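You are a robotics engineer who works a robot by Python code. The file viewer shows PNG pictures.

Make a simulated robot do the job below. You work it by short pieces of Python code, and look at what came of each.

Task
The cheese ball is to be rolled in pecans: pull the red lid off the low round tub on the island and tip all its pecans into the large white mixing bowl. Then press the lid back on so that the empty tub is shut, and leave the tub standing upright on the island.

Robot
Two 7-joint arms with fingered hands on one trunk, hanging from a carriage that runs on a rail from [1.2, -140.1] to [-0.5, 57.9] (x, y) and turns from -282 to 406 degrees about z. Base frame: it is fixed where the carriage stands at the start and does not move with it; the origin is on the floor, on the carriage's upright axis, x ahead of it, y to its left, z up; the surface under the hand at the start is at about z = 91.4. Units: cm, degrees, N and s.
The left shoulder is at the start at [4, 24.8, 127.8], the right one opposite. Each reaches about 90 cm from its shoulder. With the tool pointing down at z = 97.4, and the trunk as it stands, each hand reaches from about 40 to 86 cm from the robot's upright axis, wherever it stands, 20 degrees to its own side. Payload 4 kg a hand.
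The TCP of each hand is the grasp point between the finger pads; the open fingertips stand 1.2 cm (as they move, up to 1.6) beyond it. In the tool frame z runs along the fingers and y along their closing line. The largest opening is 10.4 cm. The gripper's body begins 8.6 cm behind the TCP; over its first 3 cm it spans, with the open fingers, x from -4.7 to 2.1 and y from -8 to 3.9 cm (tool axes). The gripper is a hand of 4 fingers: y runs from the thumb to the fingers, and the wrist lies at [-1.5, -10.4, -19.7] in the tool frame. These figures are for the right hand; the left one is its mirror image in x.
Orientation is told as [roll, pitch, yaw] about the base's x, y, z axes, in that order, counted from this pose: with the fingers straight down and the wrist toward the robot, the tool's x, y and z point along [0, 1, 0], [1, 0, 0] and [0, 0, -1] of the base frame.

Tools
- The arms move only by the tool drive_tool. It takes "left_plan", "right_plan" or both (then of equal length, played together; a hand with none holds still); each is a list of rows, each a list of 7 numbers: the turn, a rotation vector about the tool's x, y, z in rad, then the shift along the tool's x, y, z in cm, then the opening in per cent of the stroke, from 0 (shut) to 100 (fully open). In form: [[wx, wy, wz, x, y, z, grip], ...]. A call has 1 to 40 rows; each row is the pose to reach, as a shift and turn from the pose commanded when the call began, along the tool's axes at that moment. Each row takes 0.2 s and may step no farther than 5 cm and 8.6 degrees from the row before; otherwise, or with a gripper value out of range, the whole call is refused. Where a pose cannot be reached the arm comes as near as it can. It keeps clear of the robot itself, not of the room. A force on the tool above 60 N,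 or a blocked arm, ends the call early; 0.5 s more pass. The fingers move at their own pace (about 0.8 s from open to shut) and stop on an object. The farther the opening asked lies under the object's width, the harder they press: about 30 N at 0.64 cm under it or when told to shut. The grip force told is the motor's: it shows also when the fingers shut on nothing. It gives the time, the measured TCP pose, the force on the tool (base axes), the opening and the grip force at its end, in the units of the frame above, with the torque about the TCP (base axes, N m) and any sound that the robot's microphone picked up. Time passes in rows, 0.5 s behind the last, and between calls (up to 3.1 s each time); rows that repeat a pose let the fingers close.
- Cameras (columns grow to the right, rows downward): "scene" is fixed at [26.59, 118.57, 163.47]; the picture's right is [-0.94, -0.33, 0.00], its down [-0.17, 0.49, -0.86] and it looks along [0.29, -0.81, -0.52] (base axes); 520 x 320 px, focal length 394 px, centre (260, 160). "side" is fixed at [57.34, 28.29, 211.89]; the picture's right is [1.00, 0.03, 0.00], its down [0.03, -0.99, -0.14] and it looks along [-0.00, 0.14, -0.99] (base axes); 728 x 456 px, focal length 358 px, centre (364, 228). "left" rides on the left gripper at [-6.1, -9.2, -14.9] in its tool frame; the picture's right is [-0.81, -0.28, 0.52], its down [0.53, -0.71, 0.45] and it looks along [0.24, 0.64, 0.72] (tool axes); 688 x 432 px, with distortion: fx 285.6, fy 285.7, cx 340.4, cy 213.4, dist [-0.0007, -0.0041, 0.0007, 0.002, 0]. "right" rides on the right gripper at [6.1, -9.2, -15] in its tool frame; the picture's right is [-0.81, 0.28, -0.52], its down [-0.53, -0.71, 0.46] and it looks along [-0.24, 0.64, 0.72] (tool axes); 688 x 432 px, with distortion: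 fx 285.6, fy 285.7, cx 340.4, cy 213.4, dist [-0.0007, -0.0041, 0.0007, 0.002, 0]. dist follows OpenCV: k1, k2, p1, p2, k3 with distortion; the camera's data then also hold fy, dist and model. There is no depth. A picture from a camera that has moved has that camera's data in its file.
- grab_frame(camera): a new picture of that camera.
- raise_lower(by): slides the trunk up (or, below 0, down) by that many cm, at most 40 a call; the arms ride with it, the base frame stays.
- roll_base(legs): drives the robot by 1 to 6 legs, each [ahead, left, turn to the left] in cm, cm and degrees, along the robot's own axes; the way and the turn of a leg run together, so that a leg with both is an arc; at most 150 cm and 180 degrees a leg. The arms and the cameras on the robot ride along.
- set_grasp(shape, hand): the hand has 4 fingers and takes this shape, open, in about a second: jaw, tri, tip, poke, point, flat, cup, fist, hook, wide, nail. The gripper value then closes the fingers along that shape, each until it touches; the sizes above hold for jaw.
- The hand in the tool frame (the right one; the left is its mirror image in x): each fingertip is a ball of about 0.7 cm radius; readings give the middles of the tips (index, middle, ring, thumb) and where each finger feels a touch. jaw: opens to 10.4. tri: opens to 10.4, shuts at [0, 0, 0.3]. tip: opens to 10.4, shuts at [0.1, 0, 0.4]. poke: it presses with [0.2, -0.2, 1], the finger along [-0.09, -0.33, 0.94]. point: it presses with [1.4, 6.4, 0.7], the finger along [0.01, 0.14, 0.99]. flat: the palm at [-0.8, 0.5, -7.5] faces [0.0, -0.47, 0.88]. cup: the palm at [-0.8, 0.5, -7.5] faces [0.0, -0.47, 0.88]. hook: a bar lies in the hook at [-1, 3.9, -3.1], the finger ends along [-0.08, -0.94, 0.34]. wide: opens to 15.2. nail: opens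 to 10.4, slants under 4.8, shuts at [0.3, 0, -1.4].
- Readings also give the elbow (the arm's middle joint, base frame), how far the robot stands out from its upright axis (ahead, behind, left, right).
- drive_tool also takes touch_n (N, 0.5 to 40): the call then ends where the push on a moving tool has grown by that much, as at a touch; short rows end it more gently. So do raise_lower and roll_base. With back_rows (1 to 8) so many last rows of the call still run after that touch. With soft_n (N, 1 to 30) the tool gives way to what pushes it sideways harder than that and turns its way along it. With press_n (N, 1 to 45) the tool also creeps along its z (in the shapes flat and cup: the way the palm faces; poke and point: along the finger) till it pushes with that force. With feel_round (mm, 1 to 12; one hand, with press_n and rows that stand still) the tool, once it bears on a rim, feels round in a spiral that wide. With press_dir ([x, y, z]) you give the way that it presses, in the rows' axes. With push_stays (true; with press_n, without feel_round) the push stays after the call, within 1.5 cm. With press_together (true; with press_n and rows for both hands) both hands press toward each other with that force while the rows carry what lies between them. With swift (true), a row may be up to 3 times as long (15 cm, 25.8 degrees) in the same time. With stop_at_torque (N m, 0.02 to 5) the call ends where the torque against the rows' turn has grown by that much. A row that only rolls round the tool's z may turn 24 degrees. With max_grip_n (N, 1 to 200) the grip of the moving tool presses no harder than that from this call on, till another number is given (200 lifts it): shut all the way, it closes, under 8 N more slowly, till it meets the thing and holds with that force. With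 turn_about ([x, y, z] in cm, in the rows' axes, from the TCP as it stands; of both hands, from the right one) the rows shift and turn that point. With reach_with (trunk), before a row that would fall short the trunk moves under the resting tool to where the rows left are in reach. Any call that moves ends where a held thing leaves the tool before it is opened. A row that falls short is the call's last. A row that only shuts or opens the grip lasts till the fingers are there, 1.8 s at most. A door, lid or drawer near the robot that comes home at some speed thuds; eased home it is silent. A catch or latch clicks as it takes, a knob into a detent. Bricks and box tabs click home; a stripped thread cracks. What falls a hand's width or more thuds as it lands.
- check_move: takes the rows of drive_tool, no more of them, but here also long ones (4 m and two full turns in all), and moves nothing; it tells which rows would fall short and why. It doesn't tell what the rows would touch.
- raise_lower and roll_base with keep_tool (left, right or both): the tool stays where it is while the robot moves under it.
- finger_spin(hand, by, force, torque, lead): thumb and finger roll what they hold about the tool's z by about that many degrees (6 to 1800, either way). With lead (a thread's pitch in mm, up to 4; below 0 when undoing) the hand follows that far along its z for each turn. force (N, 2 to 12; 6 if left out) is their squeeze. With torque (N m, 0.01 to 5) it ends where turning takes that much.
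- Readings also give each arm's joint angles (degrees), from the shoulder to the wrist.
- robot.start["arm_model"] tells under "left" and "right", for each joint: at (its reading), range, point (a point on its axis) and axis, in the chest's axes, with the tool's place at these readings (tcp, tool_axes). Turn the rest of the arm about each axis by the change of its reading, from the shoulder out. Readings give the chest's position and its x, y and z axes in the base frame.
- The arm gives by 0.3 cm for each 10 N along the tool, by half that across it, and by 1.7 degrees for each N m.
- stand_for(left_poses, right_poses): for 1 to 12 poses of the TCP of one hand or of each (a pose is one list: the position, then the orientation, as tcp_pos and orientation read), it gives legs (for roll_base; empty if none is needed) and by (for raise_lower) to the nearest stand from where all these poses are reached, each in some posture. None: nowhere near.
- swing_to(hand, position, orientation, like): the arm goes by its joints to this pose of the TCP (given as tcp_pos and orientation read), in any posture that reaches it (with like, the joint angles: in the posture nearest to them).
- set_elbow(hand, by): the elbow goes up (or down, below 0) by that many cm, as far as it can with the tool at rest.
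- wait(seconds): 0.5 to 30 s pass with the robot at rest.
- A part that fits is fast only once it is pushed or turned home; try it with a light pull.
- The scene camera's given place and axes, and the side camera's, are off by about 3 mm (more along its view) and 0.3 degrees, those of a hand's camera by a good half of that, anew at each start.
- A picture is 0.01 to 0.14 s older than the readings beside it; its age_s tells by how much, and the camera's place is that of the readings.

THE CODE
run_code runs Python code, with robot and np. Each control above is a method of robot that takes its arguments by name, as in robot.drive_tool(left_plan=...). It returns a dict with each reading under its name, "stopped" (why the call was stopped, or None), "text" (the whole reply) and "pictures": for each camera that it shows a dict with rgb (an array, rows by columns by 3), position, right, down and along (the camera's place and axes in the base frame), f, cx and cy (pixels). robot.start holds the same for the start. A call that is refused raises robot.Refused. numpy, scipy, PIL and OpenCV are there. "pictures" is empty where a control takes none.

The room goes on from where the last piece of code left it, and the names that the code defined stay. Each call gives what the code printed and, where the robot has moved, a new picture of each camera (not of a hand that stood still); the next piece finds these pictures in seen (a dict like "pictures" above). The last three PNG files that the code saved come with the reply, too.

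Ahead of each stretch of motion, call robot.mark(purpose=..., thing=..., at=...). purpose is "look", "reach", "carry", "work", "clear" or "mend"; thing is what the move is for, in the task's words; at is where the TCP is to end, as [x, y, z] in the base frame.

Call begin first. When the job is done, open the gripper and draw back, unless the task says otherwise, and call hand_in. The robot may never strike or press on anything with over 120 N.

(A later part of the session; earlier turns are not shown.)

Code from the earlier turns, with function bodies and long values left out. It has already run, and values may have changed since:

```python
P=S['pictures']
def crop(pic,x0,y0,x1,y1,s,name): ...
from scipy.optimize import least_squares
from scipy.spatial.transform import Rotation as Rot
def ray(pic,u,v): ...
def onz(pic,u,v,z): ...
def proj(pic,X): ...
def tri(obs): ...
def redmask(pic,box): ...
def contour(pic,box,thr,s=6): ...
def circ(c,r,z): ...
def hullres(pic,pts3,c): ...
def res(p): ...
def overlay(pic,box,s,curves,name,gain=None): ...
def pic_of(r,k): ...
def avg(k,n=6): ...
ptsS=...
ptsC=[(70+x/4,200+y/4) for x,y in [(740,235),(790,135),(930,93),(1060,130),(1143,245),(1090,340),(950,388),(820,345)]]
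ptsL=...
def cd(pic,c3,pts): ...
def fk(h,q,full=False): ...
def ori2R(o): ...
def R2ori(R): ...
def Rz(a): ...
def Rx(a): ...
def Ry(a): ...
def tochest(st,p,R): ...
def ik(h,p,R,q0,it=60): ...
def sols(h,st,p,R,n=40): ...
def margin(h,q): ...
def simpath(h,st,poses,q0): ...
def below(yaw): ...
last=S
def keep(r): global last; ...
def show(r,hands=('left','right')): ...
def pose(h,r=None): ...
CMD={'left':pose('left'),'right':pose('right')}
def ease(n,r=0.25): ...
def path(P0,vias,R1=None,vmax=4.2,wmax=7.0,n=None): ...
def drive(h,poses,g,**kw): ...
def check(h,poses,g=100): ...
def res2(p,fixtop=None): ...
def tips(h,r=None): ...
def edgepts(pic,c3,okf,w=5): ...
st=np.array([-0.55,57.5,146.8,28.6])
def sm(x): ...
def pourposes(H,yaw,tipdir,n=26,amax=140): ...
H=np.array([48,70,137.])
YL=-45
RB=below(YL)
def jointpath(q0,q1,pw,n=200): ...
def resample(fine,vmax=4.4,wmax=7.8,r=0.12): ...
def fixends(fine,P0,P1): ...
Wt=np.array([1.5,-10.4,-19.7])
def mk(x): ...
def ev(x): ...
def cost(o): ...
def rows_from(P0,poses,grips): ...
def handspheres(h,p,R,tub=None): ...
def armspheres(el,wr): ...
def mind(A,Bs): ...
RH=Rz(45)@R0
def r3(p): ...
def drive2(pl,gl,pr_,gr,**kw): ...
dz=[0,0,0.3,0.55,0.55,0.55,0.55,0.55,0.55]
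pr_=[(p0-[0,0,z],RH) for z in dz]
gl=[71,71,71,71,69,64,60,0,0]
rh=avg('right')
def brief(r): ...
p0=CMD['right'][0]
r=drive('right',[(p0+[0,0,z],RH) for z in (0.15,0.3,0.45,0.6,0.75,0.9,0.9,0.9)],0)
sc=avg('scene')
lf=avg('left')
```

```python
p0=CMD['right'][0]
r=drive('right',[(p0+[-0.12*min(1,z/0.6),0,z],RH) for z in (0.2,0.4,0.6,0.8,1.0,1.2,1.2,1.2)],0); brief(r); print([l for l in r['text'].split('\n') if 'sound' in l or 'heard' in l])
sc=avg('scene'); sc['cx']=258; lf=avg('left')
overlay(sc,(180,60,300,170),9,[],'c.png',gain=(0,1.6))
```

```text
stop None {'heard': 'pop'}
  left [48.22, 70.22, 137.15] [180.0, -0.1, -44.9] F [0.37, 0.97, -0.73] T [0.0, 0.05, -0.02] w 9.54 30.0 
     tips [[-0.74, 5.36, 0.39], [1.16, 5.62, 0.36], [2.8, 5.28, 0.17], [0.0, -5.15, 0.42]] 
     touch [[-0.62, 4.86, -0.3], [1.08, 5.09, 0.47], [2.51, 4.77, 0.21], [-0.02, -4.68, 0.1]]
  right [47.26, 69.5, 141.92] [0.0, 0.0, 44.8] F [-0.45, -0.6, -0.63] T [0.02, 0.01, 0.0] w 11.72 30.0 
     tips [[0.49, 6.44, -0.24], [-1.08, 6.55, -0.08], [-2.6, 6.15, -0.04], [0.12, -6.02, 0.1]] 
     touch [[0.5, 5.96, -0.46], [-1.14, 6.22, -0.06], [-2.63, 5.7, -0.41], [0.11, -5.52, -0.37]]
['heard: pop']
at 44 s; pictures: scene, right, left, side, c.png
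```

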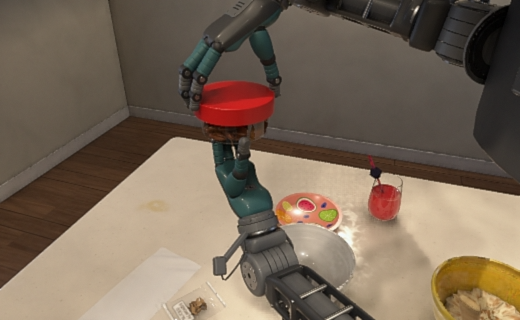

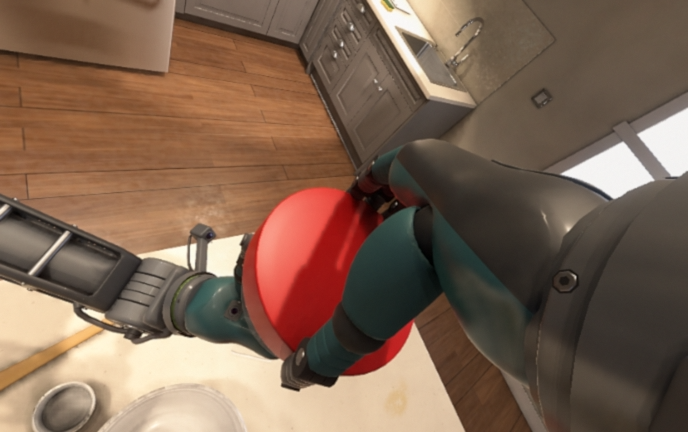

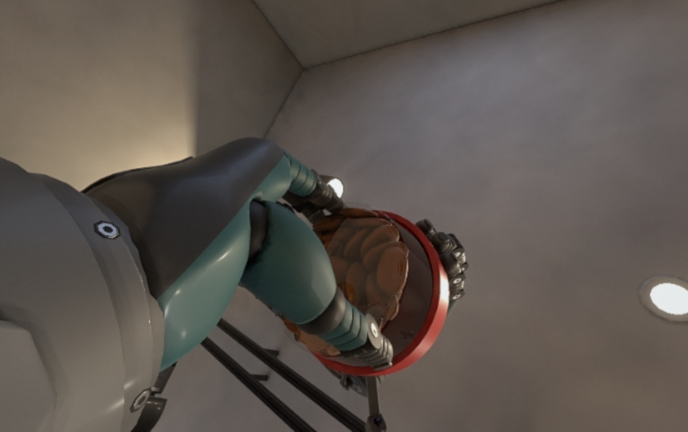

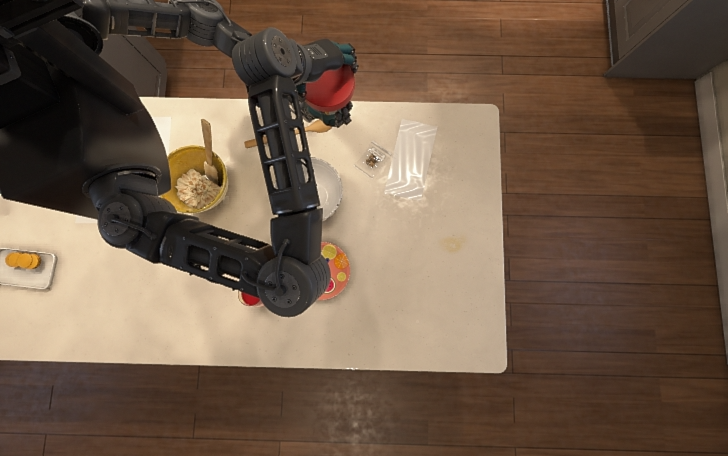

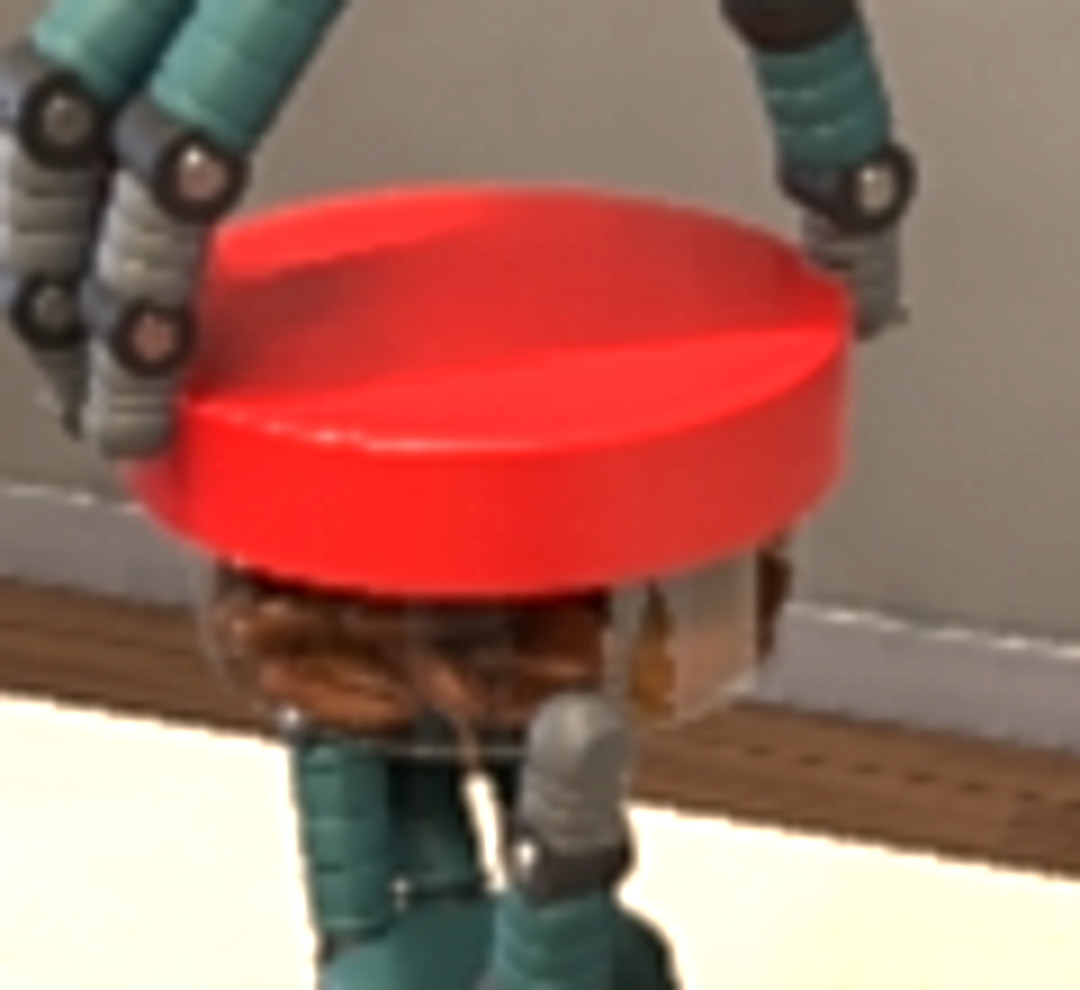

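```python
REF2={'L':pose('left'),'R':pose('right'),'cmdL':CMD['left'],'cmdR':CMD['right'],'lf':lf,'sc':sc,'rh':avg('right')}
robot.mark(purpose='work',thing='red lid: lift it clear',at=[47.2,69.5,147])
p0=CMD['right'][0]
r=drive('right',[(p0+[0,0,z],RH) for z in (0.3,0.9,1.8,3.0,4.2,4.8,5.0)],0); brief(r)
sc=avg('scene',12); sc['cx']=258; lf=avg('left',12); rh=avg('right')
overlay(sc,(180,40,300,160),9,[],'c.png',gain=(0,1.6))
overlay(lf,(260,170,480,410),5,[],'a.png',gain=(0,1.8))
```

```text
stop None {}
  left [48.2, 70.2, 137.11] [180.1, -0.1, -44.9] F [0.0, -0.4, -0.6] T [0.03, 0.0, 0.0] w 9.54 29.4 
     tips [[-0.74, 5.36, 0.39], [1.16, 5.62, 0.36], [2.8, 5.28, 0.17], [0.0, -5.15, 0.42]] 
     touch [[-0.61, 4.86, -0.28], [1.11, 5.06, 0.51], [2.53, 4.78, 0.25], [-0.07, -4.64, 0.16]]
  right [47.35, 69.65, 146.96] [0.0, 0.0, 44.8] F [-1.2, 0.1, -0.3] T [0.02, 0.02, 0.04] w 11.73 29.7 
     tips [[0.66, 6.36, -0.19], [-1.0, 6.74, -0.16], [-2.6, 6.15, -0.04], [-0.05, -5.99, 0.16]] 
     touch [[0.6, 5.96, -0.5], [-1.0, 6.22, -0.16], [-2.65, 5.76, -0.35], [-0.13, -5.46, -0.45]]
at 45 s; pictures: scene, right, side, c.png, a.png
```

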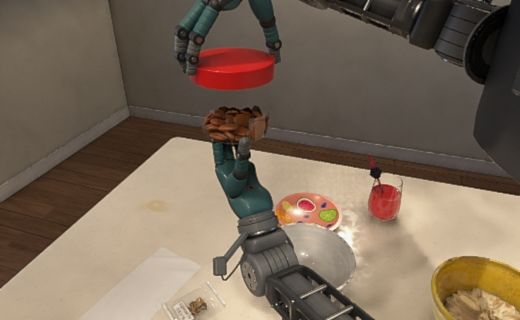

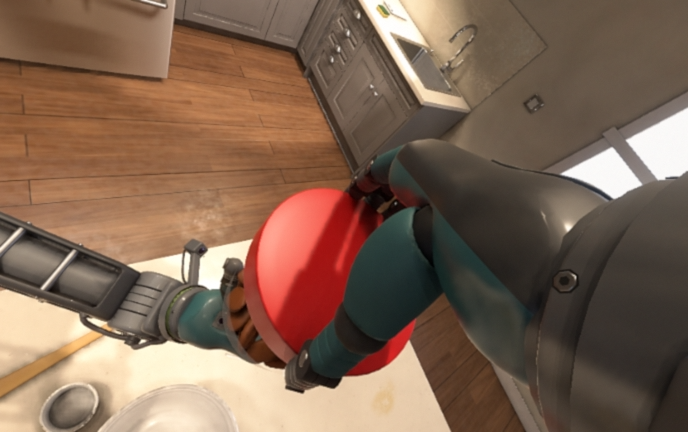

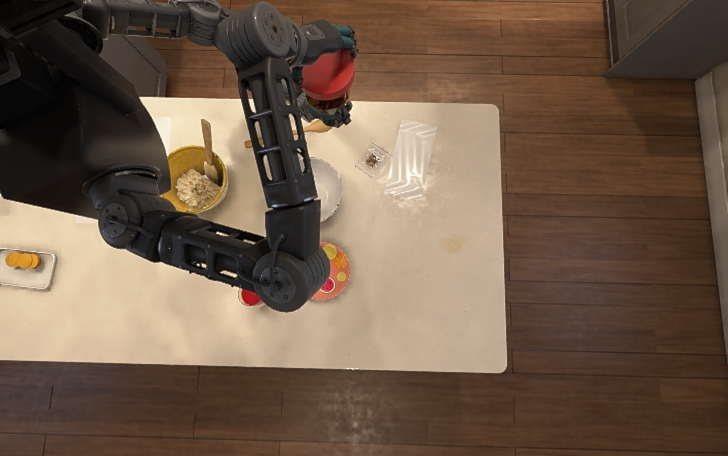

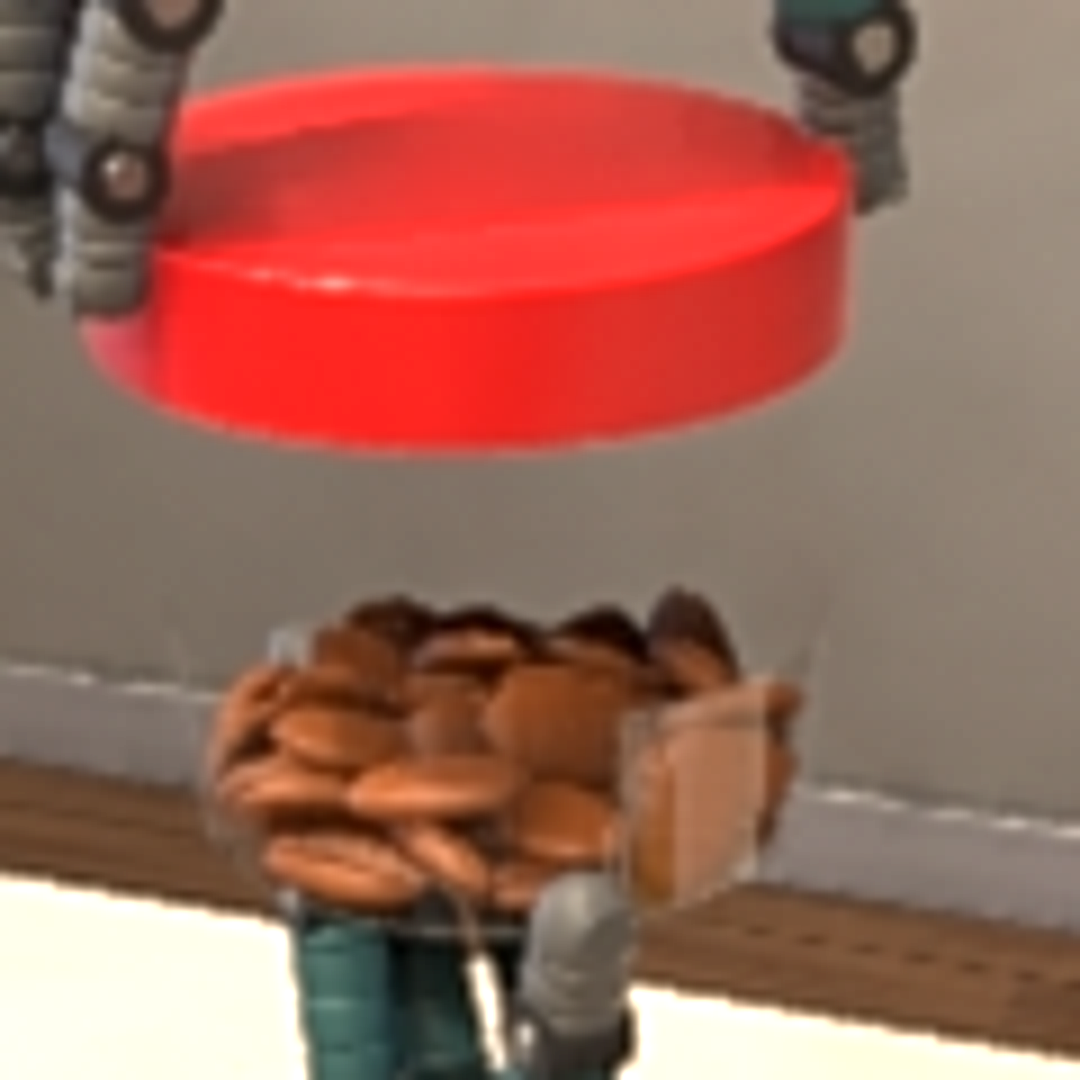

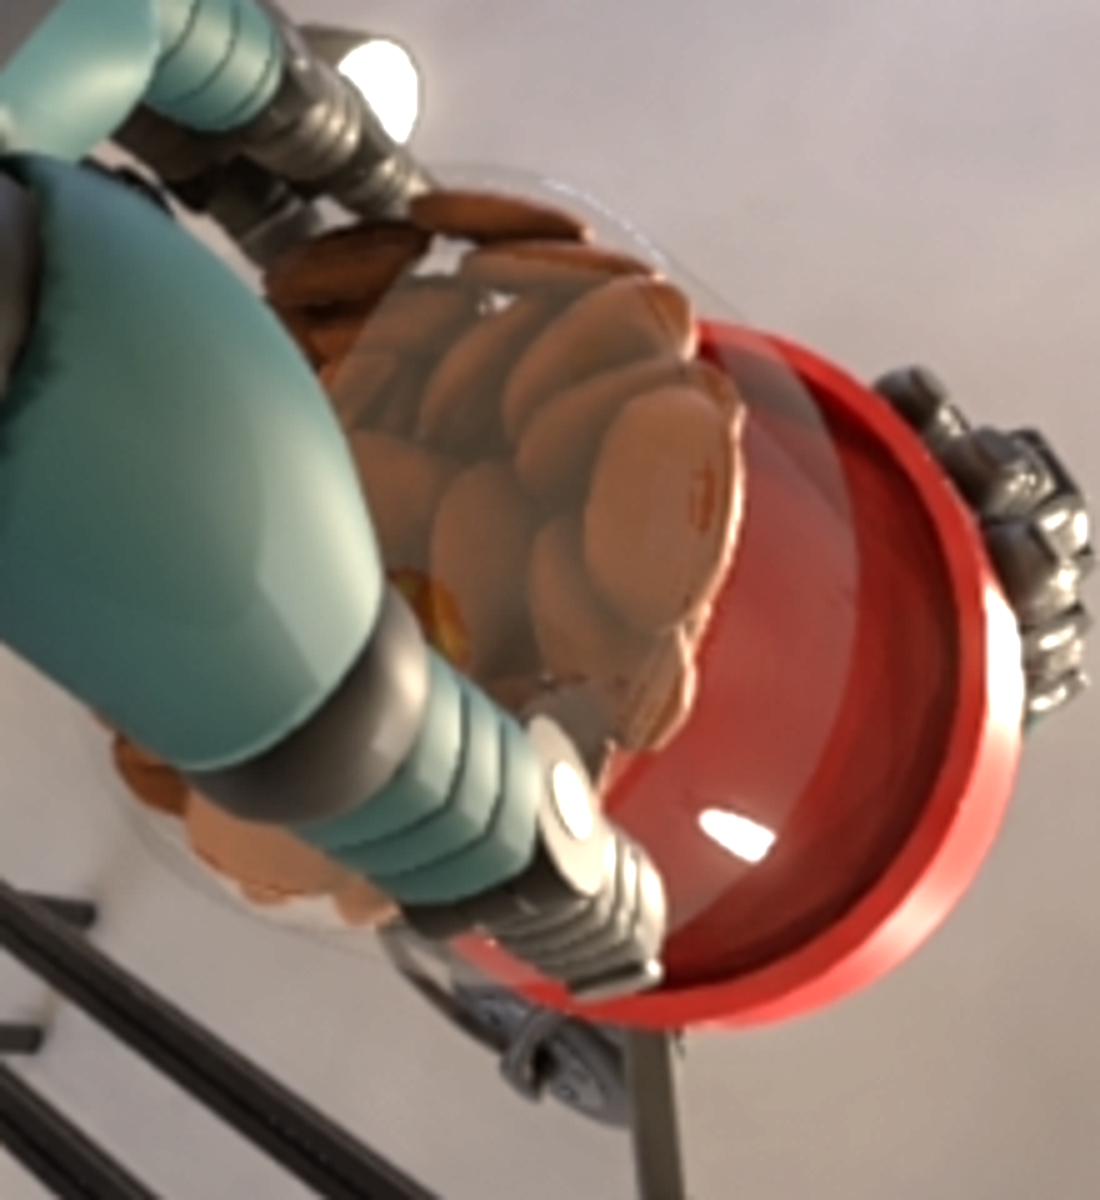

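```python
REF3={'L':pose('left'),'R':pose('right'),'lf':lf,'sc':sc,'rh':rh}
# camera offsets from the lid's known first place
Ls0=np.array([73.62,69.21,95.73]); Lf0=np.array([74.29,69.30,95.62])
sdc=dict(P['side']); dd=proj(P['side'],Lf0)[0]-proj(P['side'],Ls0)[0]; sdc['cx']+=dd[0]; sdc['cy']+=dd[1]
scc=dict(P['scene']); d2=proj(P['scene'],Lf0)[0]-proj(P['scene'],Ls0)[0]; scc['cx']+=d2[0]; scc['cy']+=d2[1]; print(dd,d2)
th=np.linspace(0,2*np.pi,240,endpoint=False)
f=least_squares(lambda p:np.r_[cd(sdc,circ(p[:2],p[2],p[3]),ptsS),cd(scc,circ(p[:2],p[2],p[3]),ptsC),cd(P['left'],circ(p[:2],p[2],p[3]),ptsL)],[39,56,10.5,101],diff_step=1e-4)
print('bowl',f.x,np.std(f.fun)); BOWL=f.x; B=BOWL[:2].copy()
th=np.linspace(0,2*np.pi,120,endpoint=False)
overlay(rh,(0,330,300,432),4,[(circ(B,BOWL[2],BOWL[3]),(255,0,0))],'a.png')
print('cup',tri([(sdc,284.5,156.5),(P['left'],380,420),(rh,69,410)]))
rim=circ(B,BOWL[2],BOWL[3])
def bowlclear(sp):
    m=1e9
    for c,r_ in sp:
        rr=np.linalg.norm(c[:2]-B)
        prof=np.array([[BOWL[2]*np.sin(a)**0.75,BOWL[3]-(BOWL[3]-91.8)*np.cos(a)] for a in np.linspace(0.01,np.pi/2,25)])
        m=min(m,np.min(np.hypot(prof[:,0]-rr,prof[:,1]-c[2]))-r_-0.3,c[2]-r_-93.5,np.linalg.norm(c-[28.5,69.5,93])-r_-4.5)
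    return m
def lsph(p,R):
    s=handspheres('left',p,R)
    s+=[(p+R@np.array([0.55+rr*np.cos(a),0.25+rr*np.sin(a),z]),0.2) for a in np.linspace(0,6.28,16) for rr,z in((5.4,3.6),(4.9,-0.4))]
    return s
tipdir=YL-25; d=np.array([np.cos(np.radians(tipdir)),np.sin(np.radians(tipdir)),0]); ax=np.cross([0,0,1],d)
lip0=RB@np.array([0.55,0.25,3.6])+5.35*d
for a in range(10,150,10):
    Q=Rot.from_rotvec(ax*np.radians(a)).as_matrix()
    for Lz in np.arange(130,96,-0.5):
        L=np.r_[B-3.3*d[:2],Lz]
        if bowlclear(lsph(L-Q@lip0,Q@RB))<2.0: break
    print(a,Lz+0.5,(L-Q@lip0+[0,0,.5]).round(1),(L-Q@lip0+Q@RB@Wt).round())
```

```text
[ 1.94 -0.09] [-2.7  -0.13]
bowl [ 38.15  55.56  10.92 100.86] 0.9010047990272018
cup (array([28.19, 69.09, 94.03]), [array([0.3, 0.6]), array([-1.3,  4.3]), array([3.6, 0.2])])
10 125.0 [ 35.2  64.8 122.5] [ 26.  74. 104.]
20 119.0 [ 35.1  65.1 117.6] [ 25.  77. 102.]
30 116.0 [ 35.1  65.2 115.8] [ 24.  80. 103.]
40 113.5 [ 35.1  65.2 114.5] [ 23.  81. 105.]
50 110.5 [ 35.2  64.9 112.6] [ 23.  82. 106.]
60 109.5 [ 35.3  64.5 112.7] [ 23.  83. 110.]
70 108.5 [ 35.6  63.8 112.7] [ 23.  82. 114.]
80 107.5 [ 35.8  63.1 112.6] [ 23.  81. 117.]
90 106.5 [ 36.2  62.2 112.3] [ 24.  79. 121.]
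100 105.0 [ 36.5  61.2 111.3] [ 25.  76. 123.]
110 103.5 [ 36.9  60.1 110.2] [ 26.  73. 125.]
120 102.5 [ 37.3  59.  109.3] [ 28.  69. 126.]
130 101.0 [ 37.7  57.9 107.8] [ 29.  65. 127.]
140 99.5 [ 38.1  56.8 106. ] [ 31.  60. 126.]
at 45 s; pictures: a.png
```

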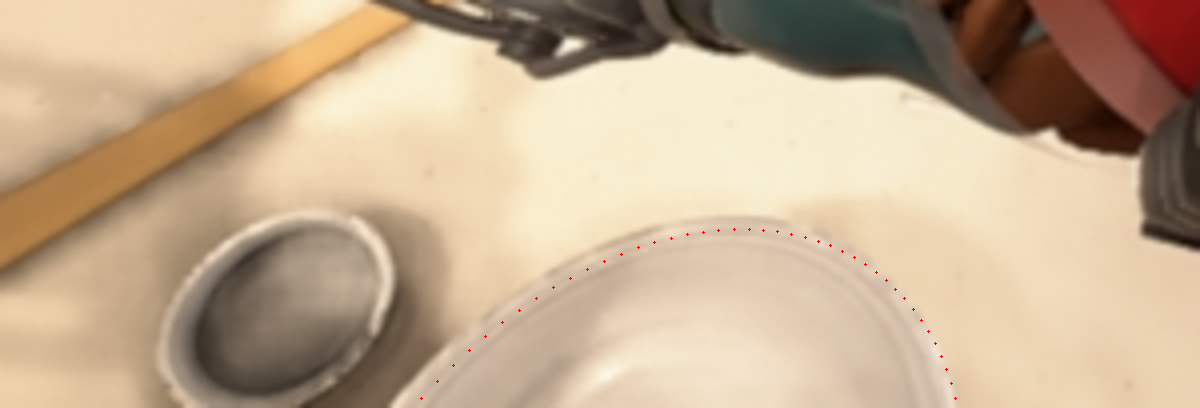

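```python
B=np.array([38.2,55.7])
from scipy.interpolate import PchipInterpolator
Lzf=PchipInterpolator([20,28,40,50,70,90,110,135],[120.5,117.8,114.2,112,109.3,107,104.3,101.5])
def pourpose(a,L=None):
    Q=Rot.from_rotvec(ax*np.radians(a)).as_matrix()
    if L is None: L=np.r_[B-3.3*d[:2],Lzf(a)]
    return (L-Q@lip0,Q@RB)
L0=H+lip0; L1=np.r_[B-3.3*d[:2],Lzf(28)]
ph1=[]
for s in [0.02,0.07,0.16,0.28,0.41,0.54,0.67,0.79,0.89,0.96,1.0]:
    sxy=min(1,1-(1-s)**1.5); L=np.r_[L0[:2]+(L1[:2]-L0[:2])*sxy,L0[2]+(L1[2]-L0[2])*s]
    ph1.append(pourpose(28*s**1.8,L))
ph2=[pourpose(a) for a in np.linspace(28,135,27)[1:]]
pour=ph1+ph2+[ph2[-1]]*2
rr=simpath('left',st,pour,last['left_joint angles'])
for (p,R),x in list(zip(pour,rr))[::2]:
    print(p.round(1),round(np.degrees(np.arccos(R[2,2]))),'clr',round(bowlclear(lsph(p,R)+armspheres(x[2],x[3])),1),'spat',round(mind(armspheres(x[2],x[3]),[(np.array([9,73,113]),3)]),1),x[0].round(),x[2].round())
print(len(pour),check('left',pour,0)[:120])
```

```text
[ 47.6  69.8 136.5] 0 clr 12.3 spat 13.9 [  48.   11.  -83.   77. -134.  -64.    7.] [ 11.  96. 125.]
[ 45.1  68.8 133.5] 1 clr 9.5 spat 11.7 [  45.   12.  -85.   78. -136.  -66.    5.] [  9.  96. 124.]
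[ 41.   67.2 128.2] 6 clr 6.6 spat 8.8 [  41.   16.  -89.   80. -139.  -66.    1.] [  7.  96. 123.]
[ 37.6  66.1 123.2] 14 clr 4.4 spat 7.2 [  39.   20.  -93.   82. -142.  -64.   -3.] [  4.  98. 122.]
[ 35.6  65.5 119.2] 23 clr 4.4 spat 7.3 [  38.   24.  -97.   84. -144.  -59.   -6.] [  3.  99. 122.]
[ 35.1  65.3 117.3] 28 clr 3.6 spat 7.6 [  39.   26.  -98.   85. -145.  -55.   -7.] [  2. 100. 123.]
[ 35.1  65.3 115.8] 36 clr 2.9 spat 8.2 [  41.   29.  -99.   89. -146.  -48.   -8.] [  2. 102. 124.]
[ 35.2  65.2 114.6] 44 clr 2.9 spat 8.7 [  43.   32. -101.   93. -146.  -39.   -9.] [  1. 103. 125.]
[ 35.3  64.9 114. ] 53 clr 3.5 spat 8.7 [  46.   34. -101.   98. -146.  -30.  -10.] [  1. 105. 127.]
[ 35.4  64.5 113.7] 61 clr 3.1 spat 8.8 [  49.   36. -102.  103. -146.  -19.  -10.] [  1. 106. 128.]
[ 35.6  64.  113.6] 69 clr 2.8 spat 8.7 [  52.   37. -102.  107. -146.   -8.  -11.] [  2. 107. 129.]
[ 35.8  63.4 113.3] 77 clr 2.7 spat 9.1 [  55.   37. -102.  111. -145.    3.  -11.] [  2. 107. 130.]
[ 36.1  62.7 113. ] 86 clr 2.8 spat 9.8 [  58.   36. -102.  114. -145.   14.  -10.] [  4. 107. 131.]
[ 36.3  61.9 112.5] 94 clr 2.9 spat 10.8 [  61.   33. -103.  116. -143.   25.   -9.] [  6. 106. 132.]
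[ 36.7  61.1 111.8] 102 clr 2.8 spat 12.0 [  65.   28. -103.  116. -141.   35.   -8.] [  8. 105. 133.]
[ 37.   60.2 111. ] 110 clr 2.9 spat 13.2 [  68.   23. -104.  115. -139.   45.   -7.] [ 11. 104. 134.]
[ 37.3  59.3 110.1] 119 clr 3.0 spat 14.6 [  70.   17. -105.  112. -135.   54.   -7.] [ 14. 101. 135.]
[ 37.6  58.4 109.2] 127 clr 2.9 spat 15.9 [  72.   10. -106.  108. -131.   62.   -7.] [ 17.  98. 136.]
[ 38.   57.5 108.2] 135 clr 2.9 spat 17.1 [  74.    3. -106.  103. -127.   69.   -8.] [ 19.  95. 137.]
[ 38.   57.5 108.2] 135 clr 2.9 spat 17.1 [  74.    3. -106.  103. -127.   69.   -8.] [ 19.  95. 137.]
39 every row is in reach
left fingertips at the last pose, as now bent (base frame): [[39.9, 61.3, 104.6], [38.2, 61.4, 104
at 45 s; pictures: scene, side
```

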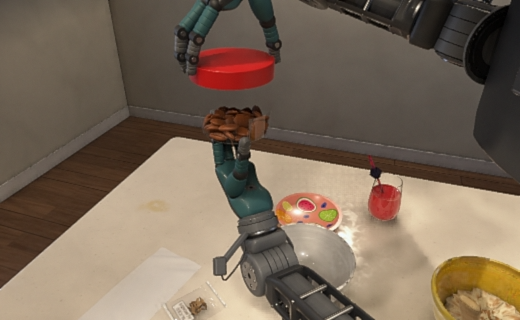

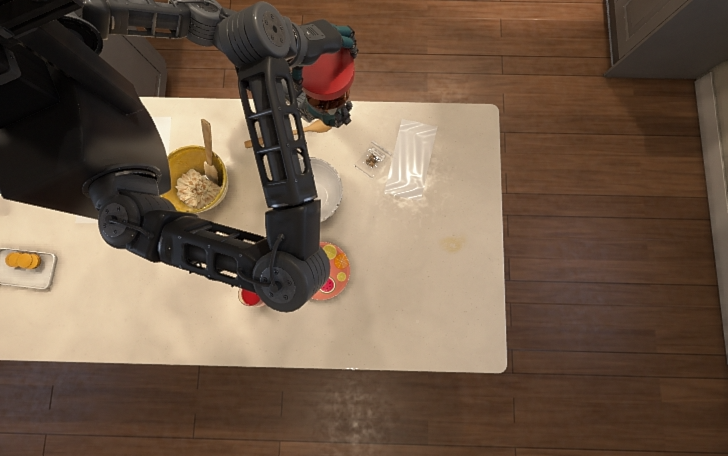

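```python
robot.mark(purpose='carry',thing='open tub of pecans, to the white mixing bowl',at=[float(x) for x in ph1[-1][0]])
r=drive('left',ph1,0); brief(r); print(r['left_joint angles'],r['left_elbow'])
```

```text
stop None {}
  left [35.33, 65.34, 117.25] [-167.3, 25.2, -42.0] F [-0.6, -0.3, -0.4] T [0.0, 0.01, 0.02] w 9.54 30.2 
     tips [[-0.74, 5.36, 0.39], [1.16, 5.62, 0.36], [2.8, 5.28, 0.17], [0.0, -5.15, 0.42]] 
     touch [[-0.6, 4.88, -0.36], [1.1, 5.02, 0.48], [2.52, 4.8, 0.2], [0.0, -4.75, 0.15]]
  right [47.35, 69.66, 146.95] [0.0, 0.0, 44.8] F [0.4, -0.6, 0.4] T [-0.02, -0.03, -0.03] w 11.73 29.9 
     tips [[0.66, 6.42, -0.27], [-1.02, 6.6, -0.18], [-2.6, 6.15, -0.04], [0.1, -6.05, 0.14]] 
     touch [[0.53, 6.0, -0.52], [-1.08, 6.27, -0.13], [-2.68, 5.79, -0.42], [-0.01, -5.5, -0.43]]
[39.5, 25.6, -98.1, 85.9, -144.7, -54.9, -7.1] [2.58, 100.13, 122.41]
at 49 s; pictures: scene, left, side
```

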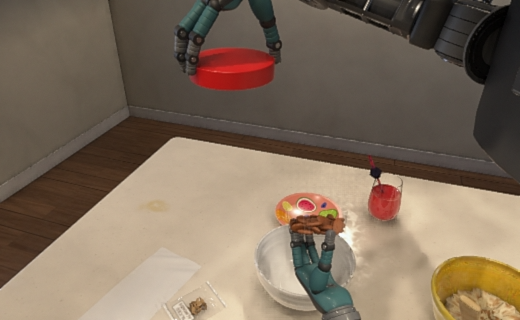

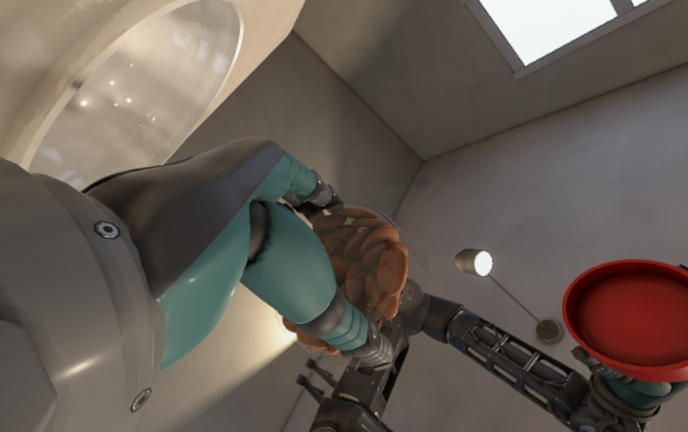

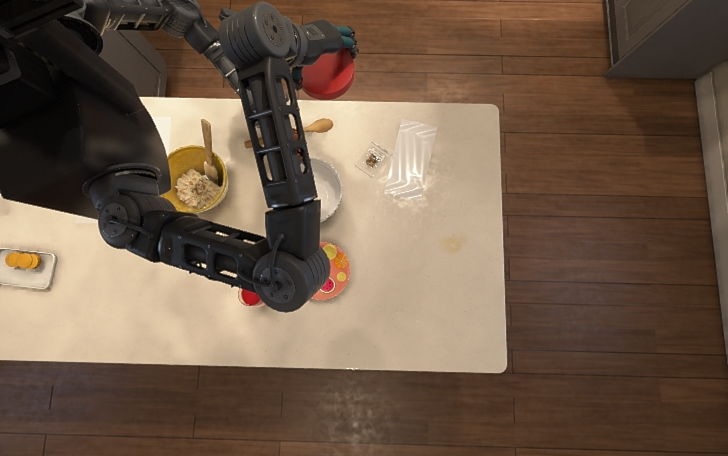

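```python
lf4=avg('left',8); R4=pose('right')
overlay(lf4,(0,0,320,200),4,[(circ(B,BOWL[2],BOWL[3]),(255,0,0))],'a.png')
overlay(lf4,(540,240,688,420),6,[],'b.png',gain=(0,1.7))
```

```text
at 54 s; pictures: a.png, b.png
```

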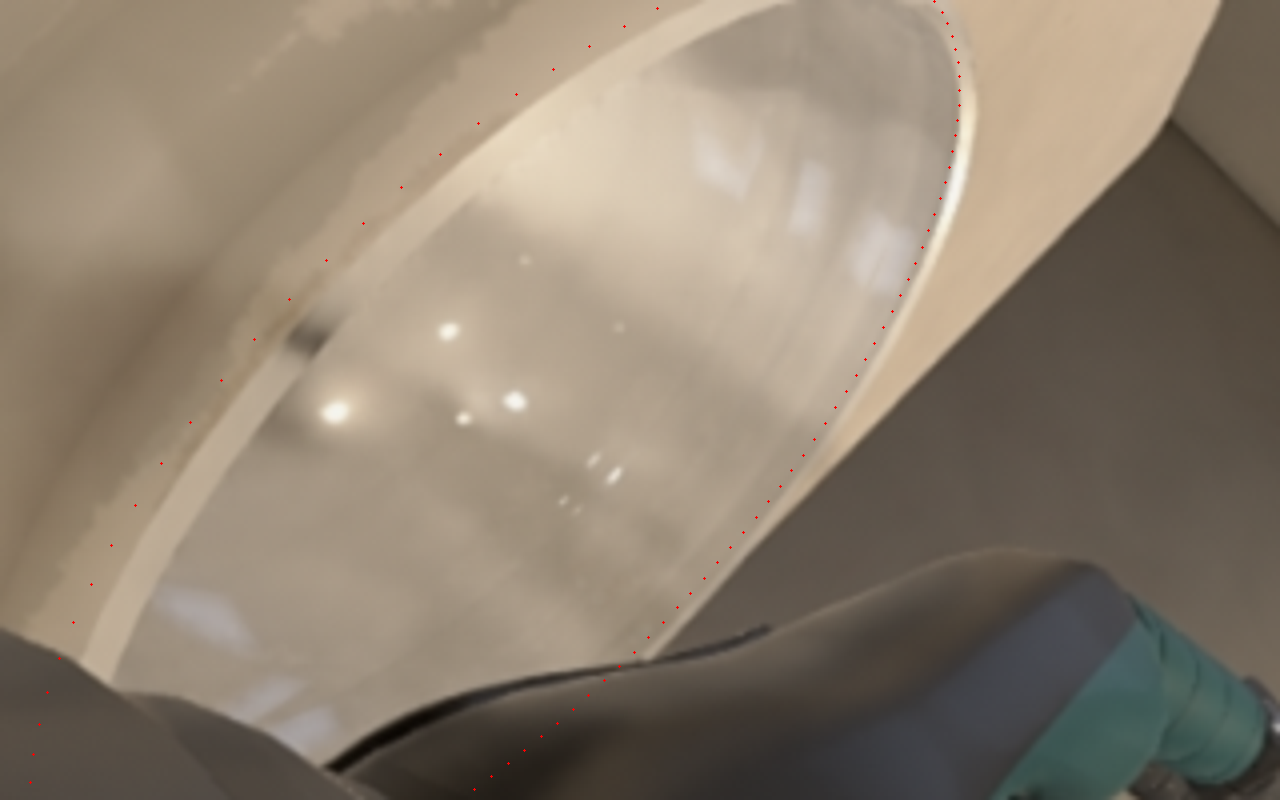

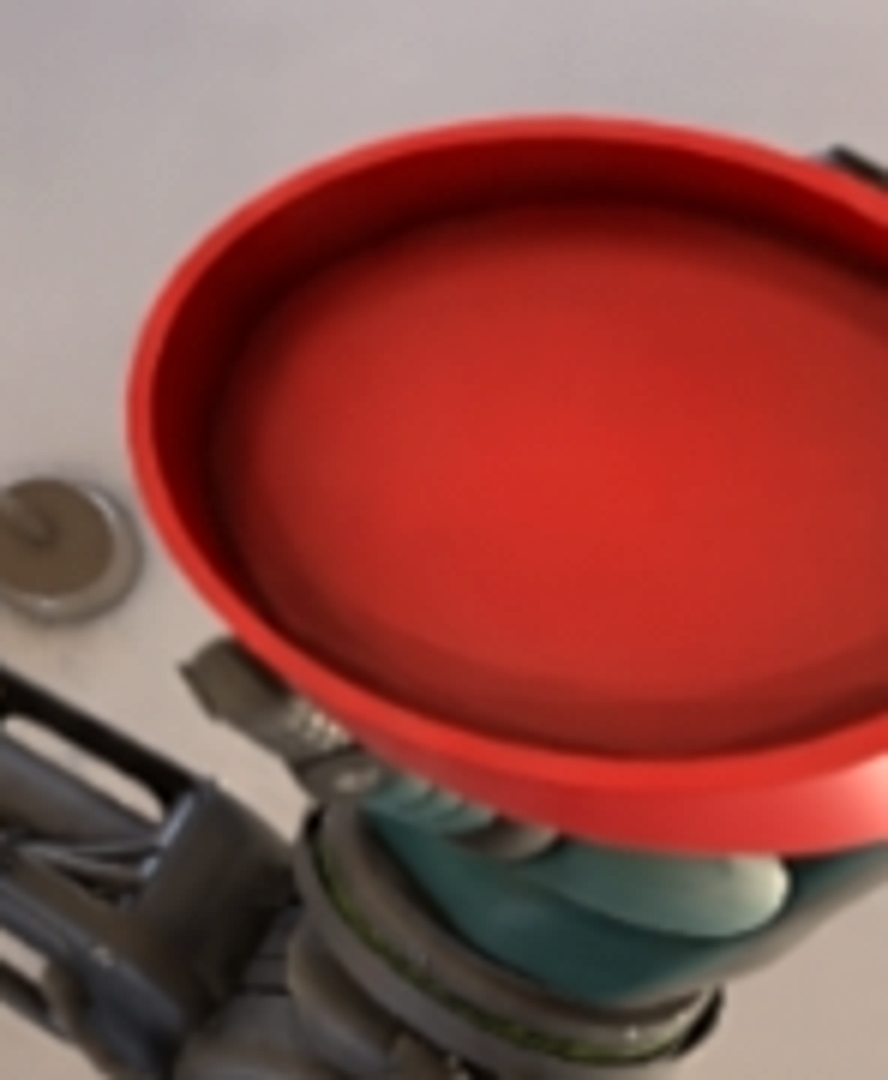

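```python
robot.mark(purpose='work',thing='pecans: tip them into the white mixing bowl',at=[float(x) for x in ph2[-1][0]])
r=drive('left',ph2+[ph2[-1]],0); brief(r); print(r['left_joint angles'],r['left_elbow'])
pc_=r['pictures']
overlay(pc_['scene'],(220,170,420,320),6,[],'a.png')
```

```text
stop None {}
  left [38.17, 57.37, 108.36] [-23.0, 39.6, 76.6] F [-0.3, -1.2, -1.0] T [-0.01, -0.01, 0.02] w 9.54 30.1 
     tips [[-0.74, 5.36, 0.39], [1.16, 5.62, 0.36], [2.8, 5.28, 0.17], [0.0, -5.15, 0.42]] 
     touch [[-0.58, 4.89, -0.22], [1.1, 5.15, 0.48], [2.51, 4.92, 0.15], [-0.01, -4.71, 0.23]]
  right [47.34, 69.67, 146.95] [0.0, 0.0, 44.8] F [-0.5, -0.8, -0.5] T [-0.02, 0.03, 0.03] w 11.67 30.0 
     tips [[0.61, 6.27, -0.11], [-1.02, 6.6, -0.18], [-2.77, 6.18, 0.0], [0.0, -6.15, 0.06]] 
     touch [[0.5, 5.95, -0.47], [-1.09, 6.1, -0.13], [-2.59, 5.73, -0.45], [-0.06, -5.65, -0.42]]
[69.5, 4.2, -102.6, 103.2, -129.7, 73.2, -11.1] [18.16, 95.23, 134.49]
Traceback (most recent call last):
  File "code34", line 5, in <module>
    overlay(pc_['scene'],(220,170,420,320),6,[],'a.png')
            ~~~^^^^^^^^^
KeyError: 'scene'
at 60 s; pictures: scene, left, side
```

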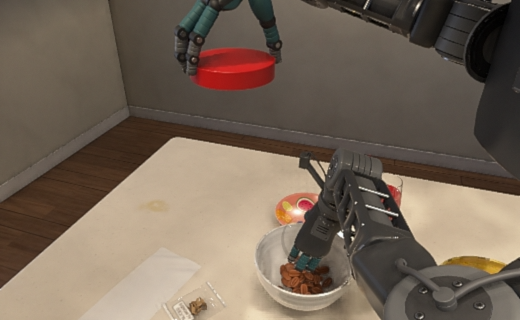

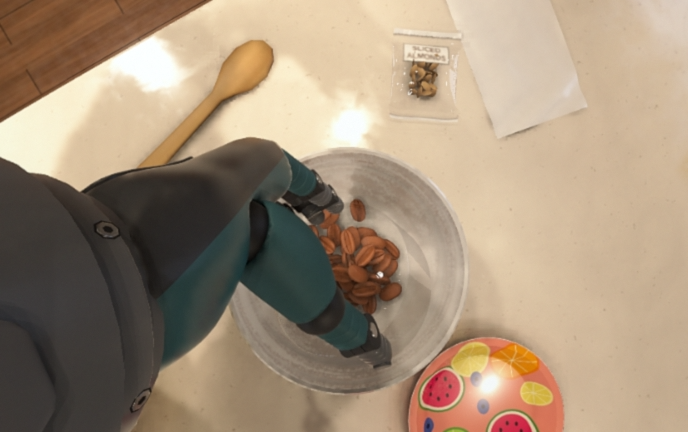

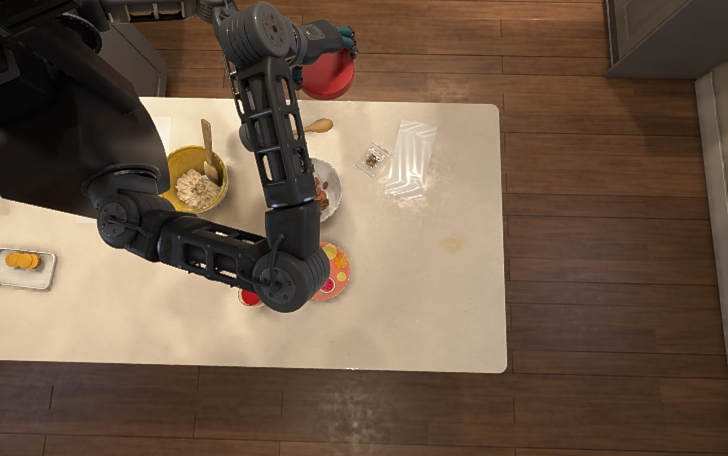

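```python
sc=avg('scene',8); sc['cx']=257.5; lf=avg('left',8)
p,R=pose('left')
def tubc(p,R,rr,z): return np.array([p+R@np.array([0.55+rr*np.cos(a),0.25+rr*np.sin(a),z]) for a in th])
cv=[(tubc(p,R,5.35,3.6),(0,255,0)),(tubc(p,R,4.9,-0.35),(0,255,255))]
overlay(sc,(245,205,365,320),9,cv,'a.png')
overlay(lf,(220,130,480,400),4,cv,'b.png')
```

```text
at 60 s; pictures: a.png, b.png
```

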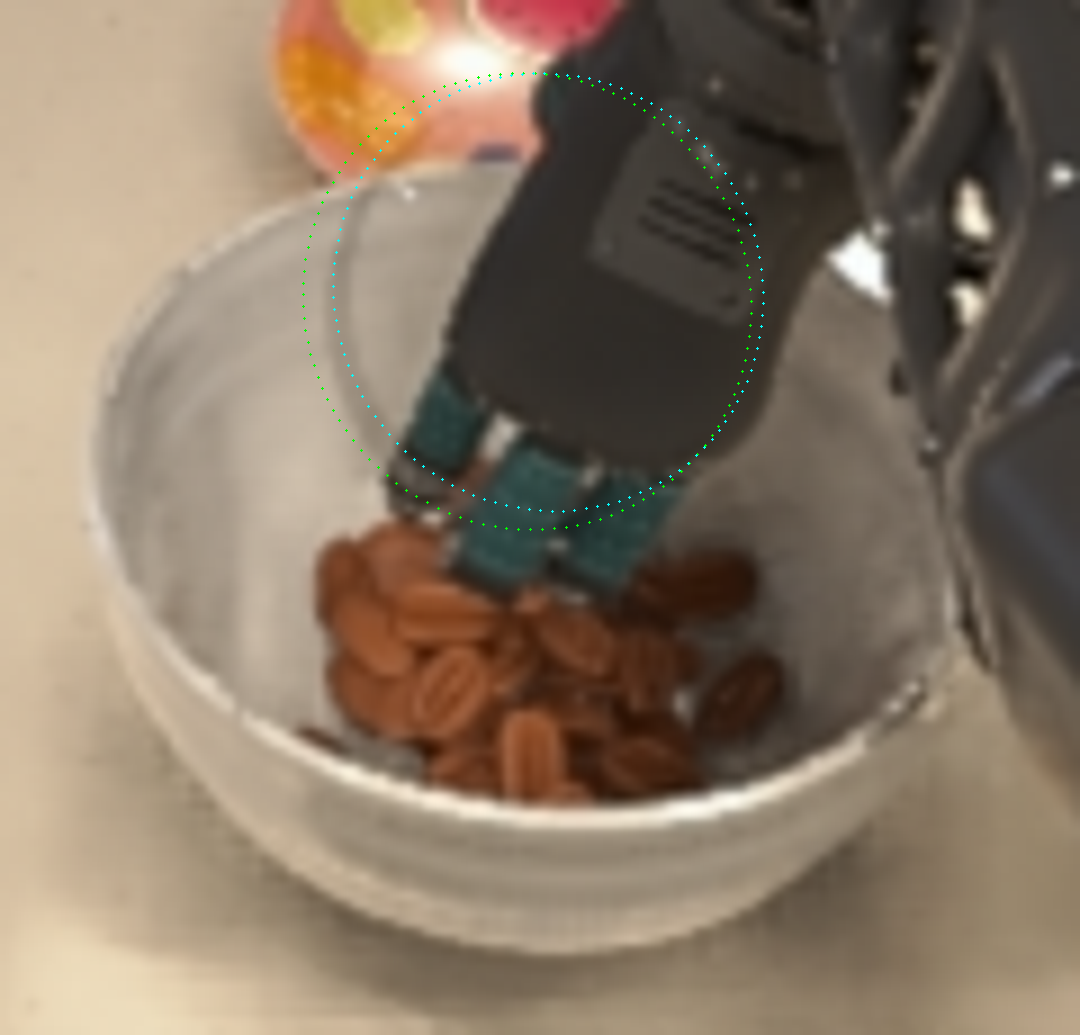

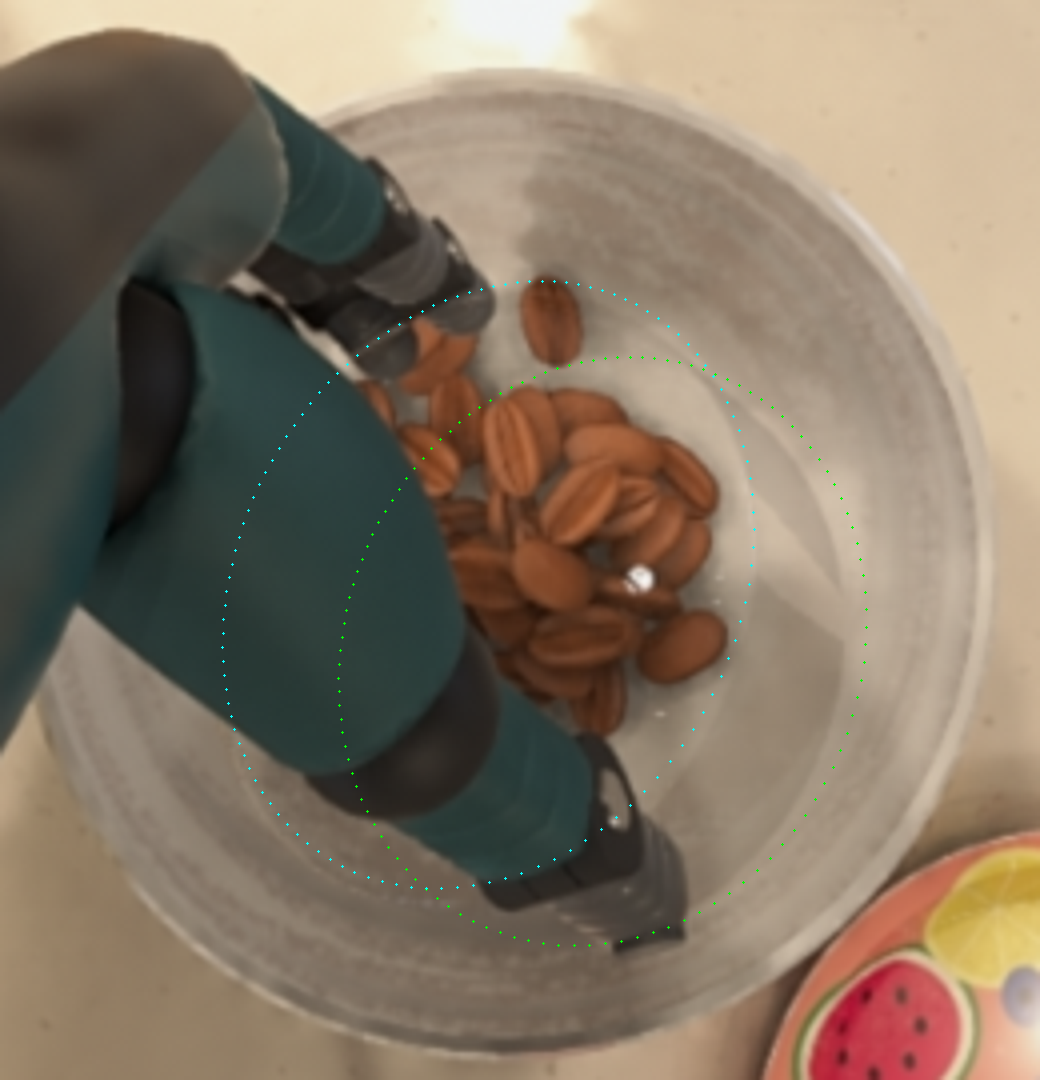

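```python
Le=np.r_[B-3.3*d[:2],Lzf(135)]
fine=[]
for t in np.linspace(0,1,120):
    a=135*(1-min(1,t/0.92)); sxy=sm((t-0.25)/0.7)
    L=np.r_[Le[:2]+(L0[:2]-Le[:2])*sxy,Le[2]+(L0[2]-Le[2])*t]
    fine.append(pourpose(a,L))
back=resample(fine,vmax=4,wmax=7.6,r=0.15)
rr=simpath('left',st,back,last['left_joint angles'])
Rs=handspheres('right',*pose('right'),tub=[-.55,.28,-0.3])
for (p,R),x in list(zip(back,rr))[::2]+[(back[-1],rr[-1])]:
    print(p.round(1),round(np.degrees(np.arccos(np.clip(R[2,2],-1,1)))),'clr',round(bowlclear(lsph(p,R)+armspheres(x[2],x[3])),1),'right',round(mind(lsph(p,R),Rs),1),x[0].round(),round(x[1],2))
t=check('left',back,0); print(len(back),t[:100])
ok=t.startswith('every') and min(bowlclear(lsph(p,R)) for p,R in back)>2 and min(mind(lsph(p,R),Rs) for p,R in back)>2
if ok:
    robot.mark(purpose='carry',thing='empty tub, back under the red lid',at=[48,70,137])
    r=drive('left',back,0); brief(r); print(r['left_joint angles'],r['chest position'])
    sc=avg('scene',12); sc['cx']=258; lf=avg('left',12); rh=avg('right',8)
    overlay(sc,(180,40,300,160),9,[],'c.png',gain=(0,1.6))
    overlay(lf,(260,170,480,410),5,[],'a.png',gain=(0,1.8))
```

```text
[ 37.9  57.7 108.6] 133 clr 3.1 right 15.7 [  69.    6. -102.  105. -130.   72.  -11.] 0.0
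[ 37.5  58.8 111.5] 123 clr 4.3 right 14.3 [  68.   15. -100.  112. -133.   63.  -11.] 0.0
[ 36.9  60.4 115.2] 109 clr 6.7 right 14.0 [  65.   26.  -97.  119. -135.   50.  -12.] 0.0
[ 36.4  62.  118.5] 94 clr 8.8 right 16.0 [  61.   35.  -94.  122. -135.   33.  -14.] 0.0
[ 37.   63.8 121.4] 79 clr 10.8 right 18.5 [  61.   40.  -96.  120. -128.   14.  -20.] 0.01
[ 38.6  65.7 123.9] 65 clr 13.0 right 15.7 [  71.   38. -109.  114. -119.  -11.  -21.] 0.0
[ 40.9  67.6 126.3] 50 clr 14.9 right 12.5 [  72.   34. -112.  105. -122.  -31.  -13.] 0.0
[ 43.5  69.1 128.5] 35 clr 15.9 right 10.3 [  68.   28. -110.   95. -123.  -47.   -7.] 0.0
[ 45.8  70.  130.6] 21 clr 15.2 right 8.8 [  63.   21. -106.   85. -122.  -60.   -2.] 0.0
[ 47.5  70.2 132.9] 6 clr 11.5 right 7.6 [  59.   12. -101.   75. -121.  -71.    1.] 0.0
[ 48.   70.  136.1] 0 clr 12.0 right 4.9 [  59.   10.  -98.   75. -119.  -73.    2.] 0.0
[ 48.  70. 137.] 0 clr 12.8 right 4.0 [  59.   11.  -98.   76. -118.  -72.    1.] 0.01
22 every row is in reach
left fingertips at the last pose, as now bent (base frame): [[52.5, 66.7, 137.
stop None {}
  left [48.17, 70.07, 136.95] [-179.8, 0.0, -45.0] F [0.9, 0.1, -0.2] T [0.02, 0.03, 0.0] w 9.52 29.8 
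     tips [[-0.74, 5.36, 0.39], [1.23, 5.51, 0.41], [2.77, 5.12, 0.12], [-0.07, -5.24, 0.36]] 
     touch [[-0.59, 4.95, -0.06], [1.22, 5.06, 0.42], [2.59, 4.9, 0.14], [0.01, -4.75, 0.21]]
  right [47.35, 69.68, 146.95] [0.0, 0.0, 44.8] F [0.8, 0.0, -0.4] T [0.0, 0.0, -0.02] w 11.66 30.2 
     tips [[0.61, 6.27, -0.11], [-1.02, 6.6, -0.18], [-2.68, 6.19, -0.07], [0.0, -6.15, 0.06]] 
     touch [[0.47, 5.88, -0.49], [-1.17, 6.15, -0.12], [-2.56, 5.8, -0.35], [-0.01, -5.59, -0.37]]
[57.0, 10.5, -94.7, 75.4, -121.8, -70.3, 2.6] [-0.57, 57.42, 147.1]
at 65 s; pictures: scene, left, side, c.png, a.png
```

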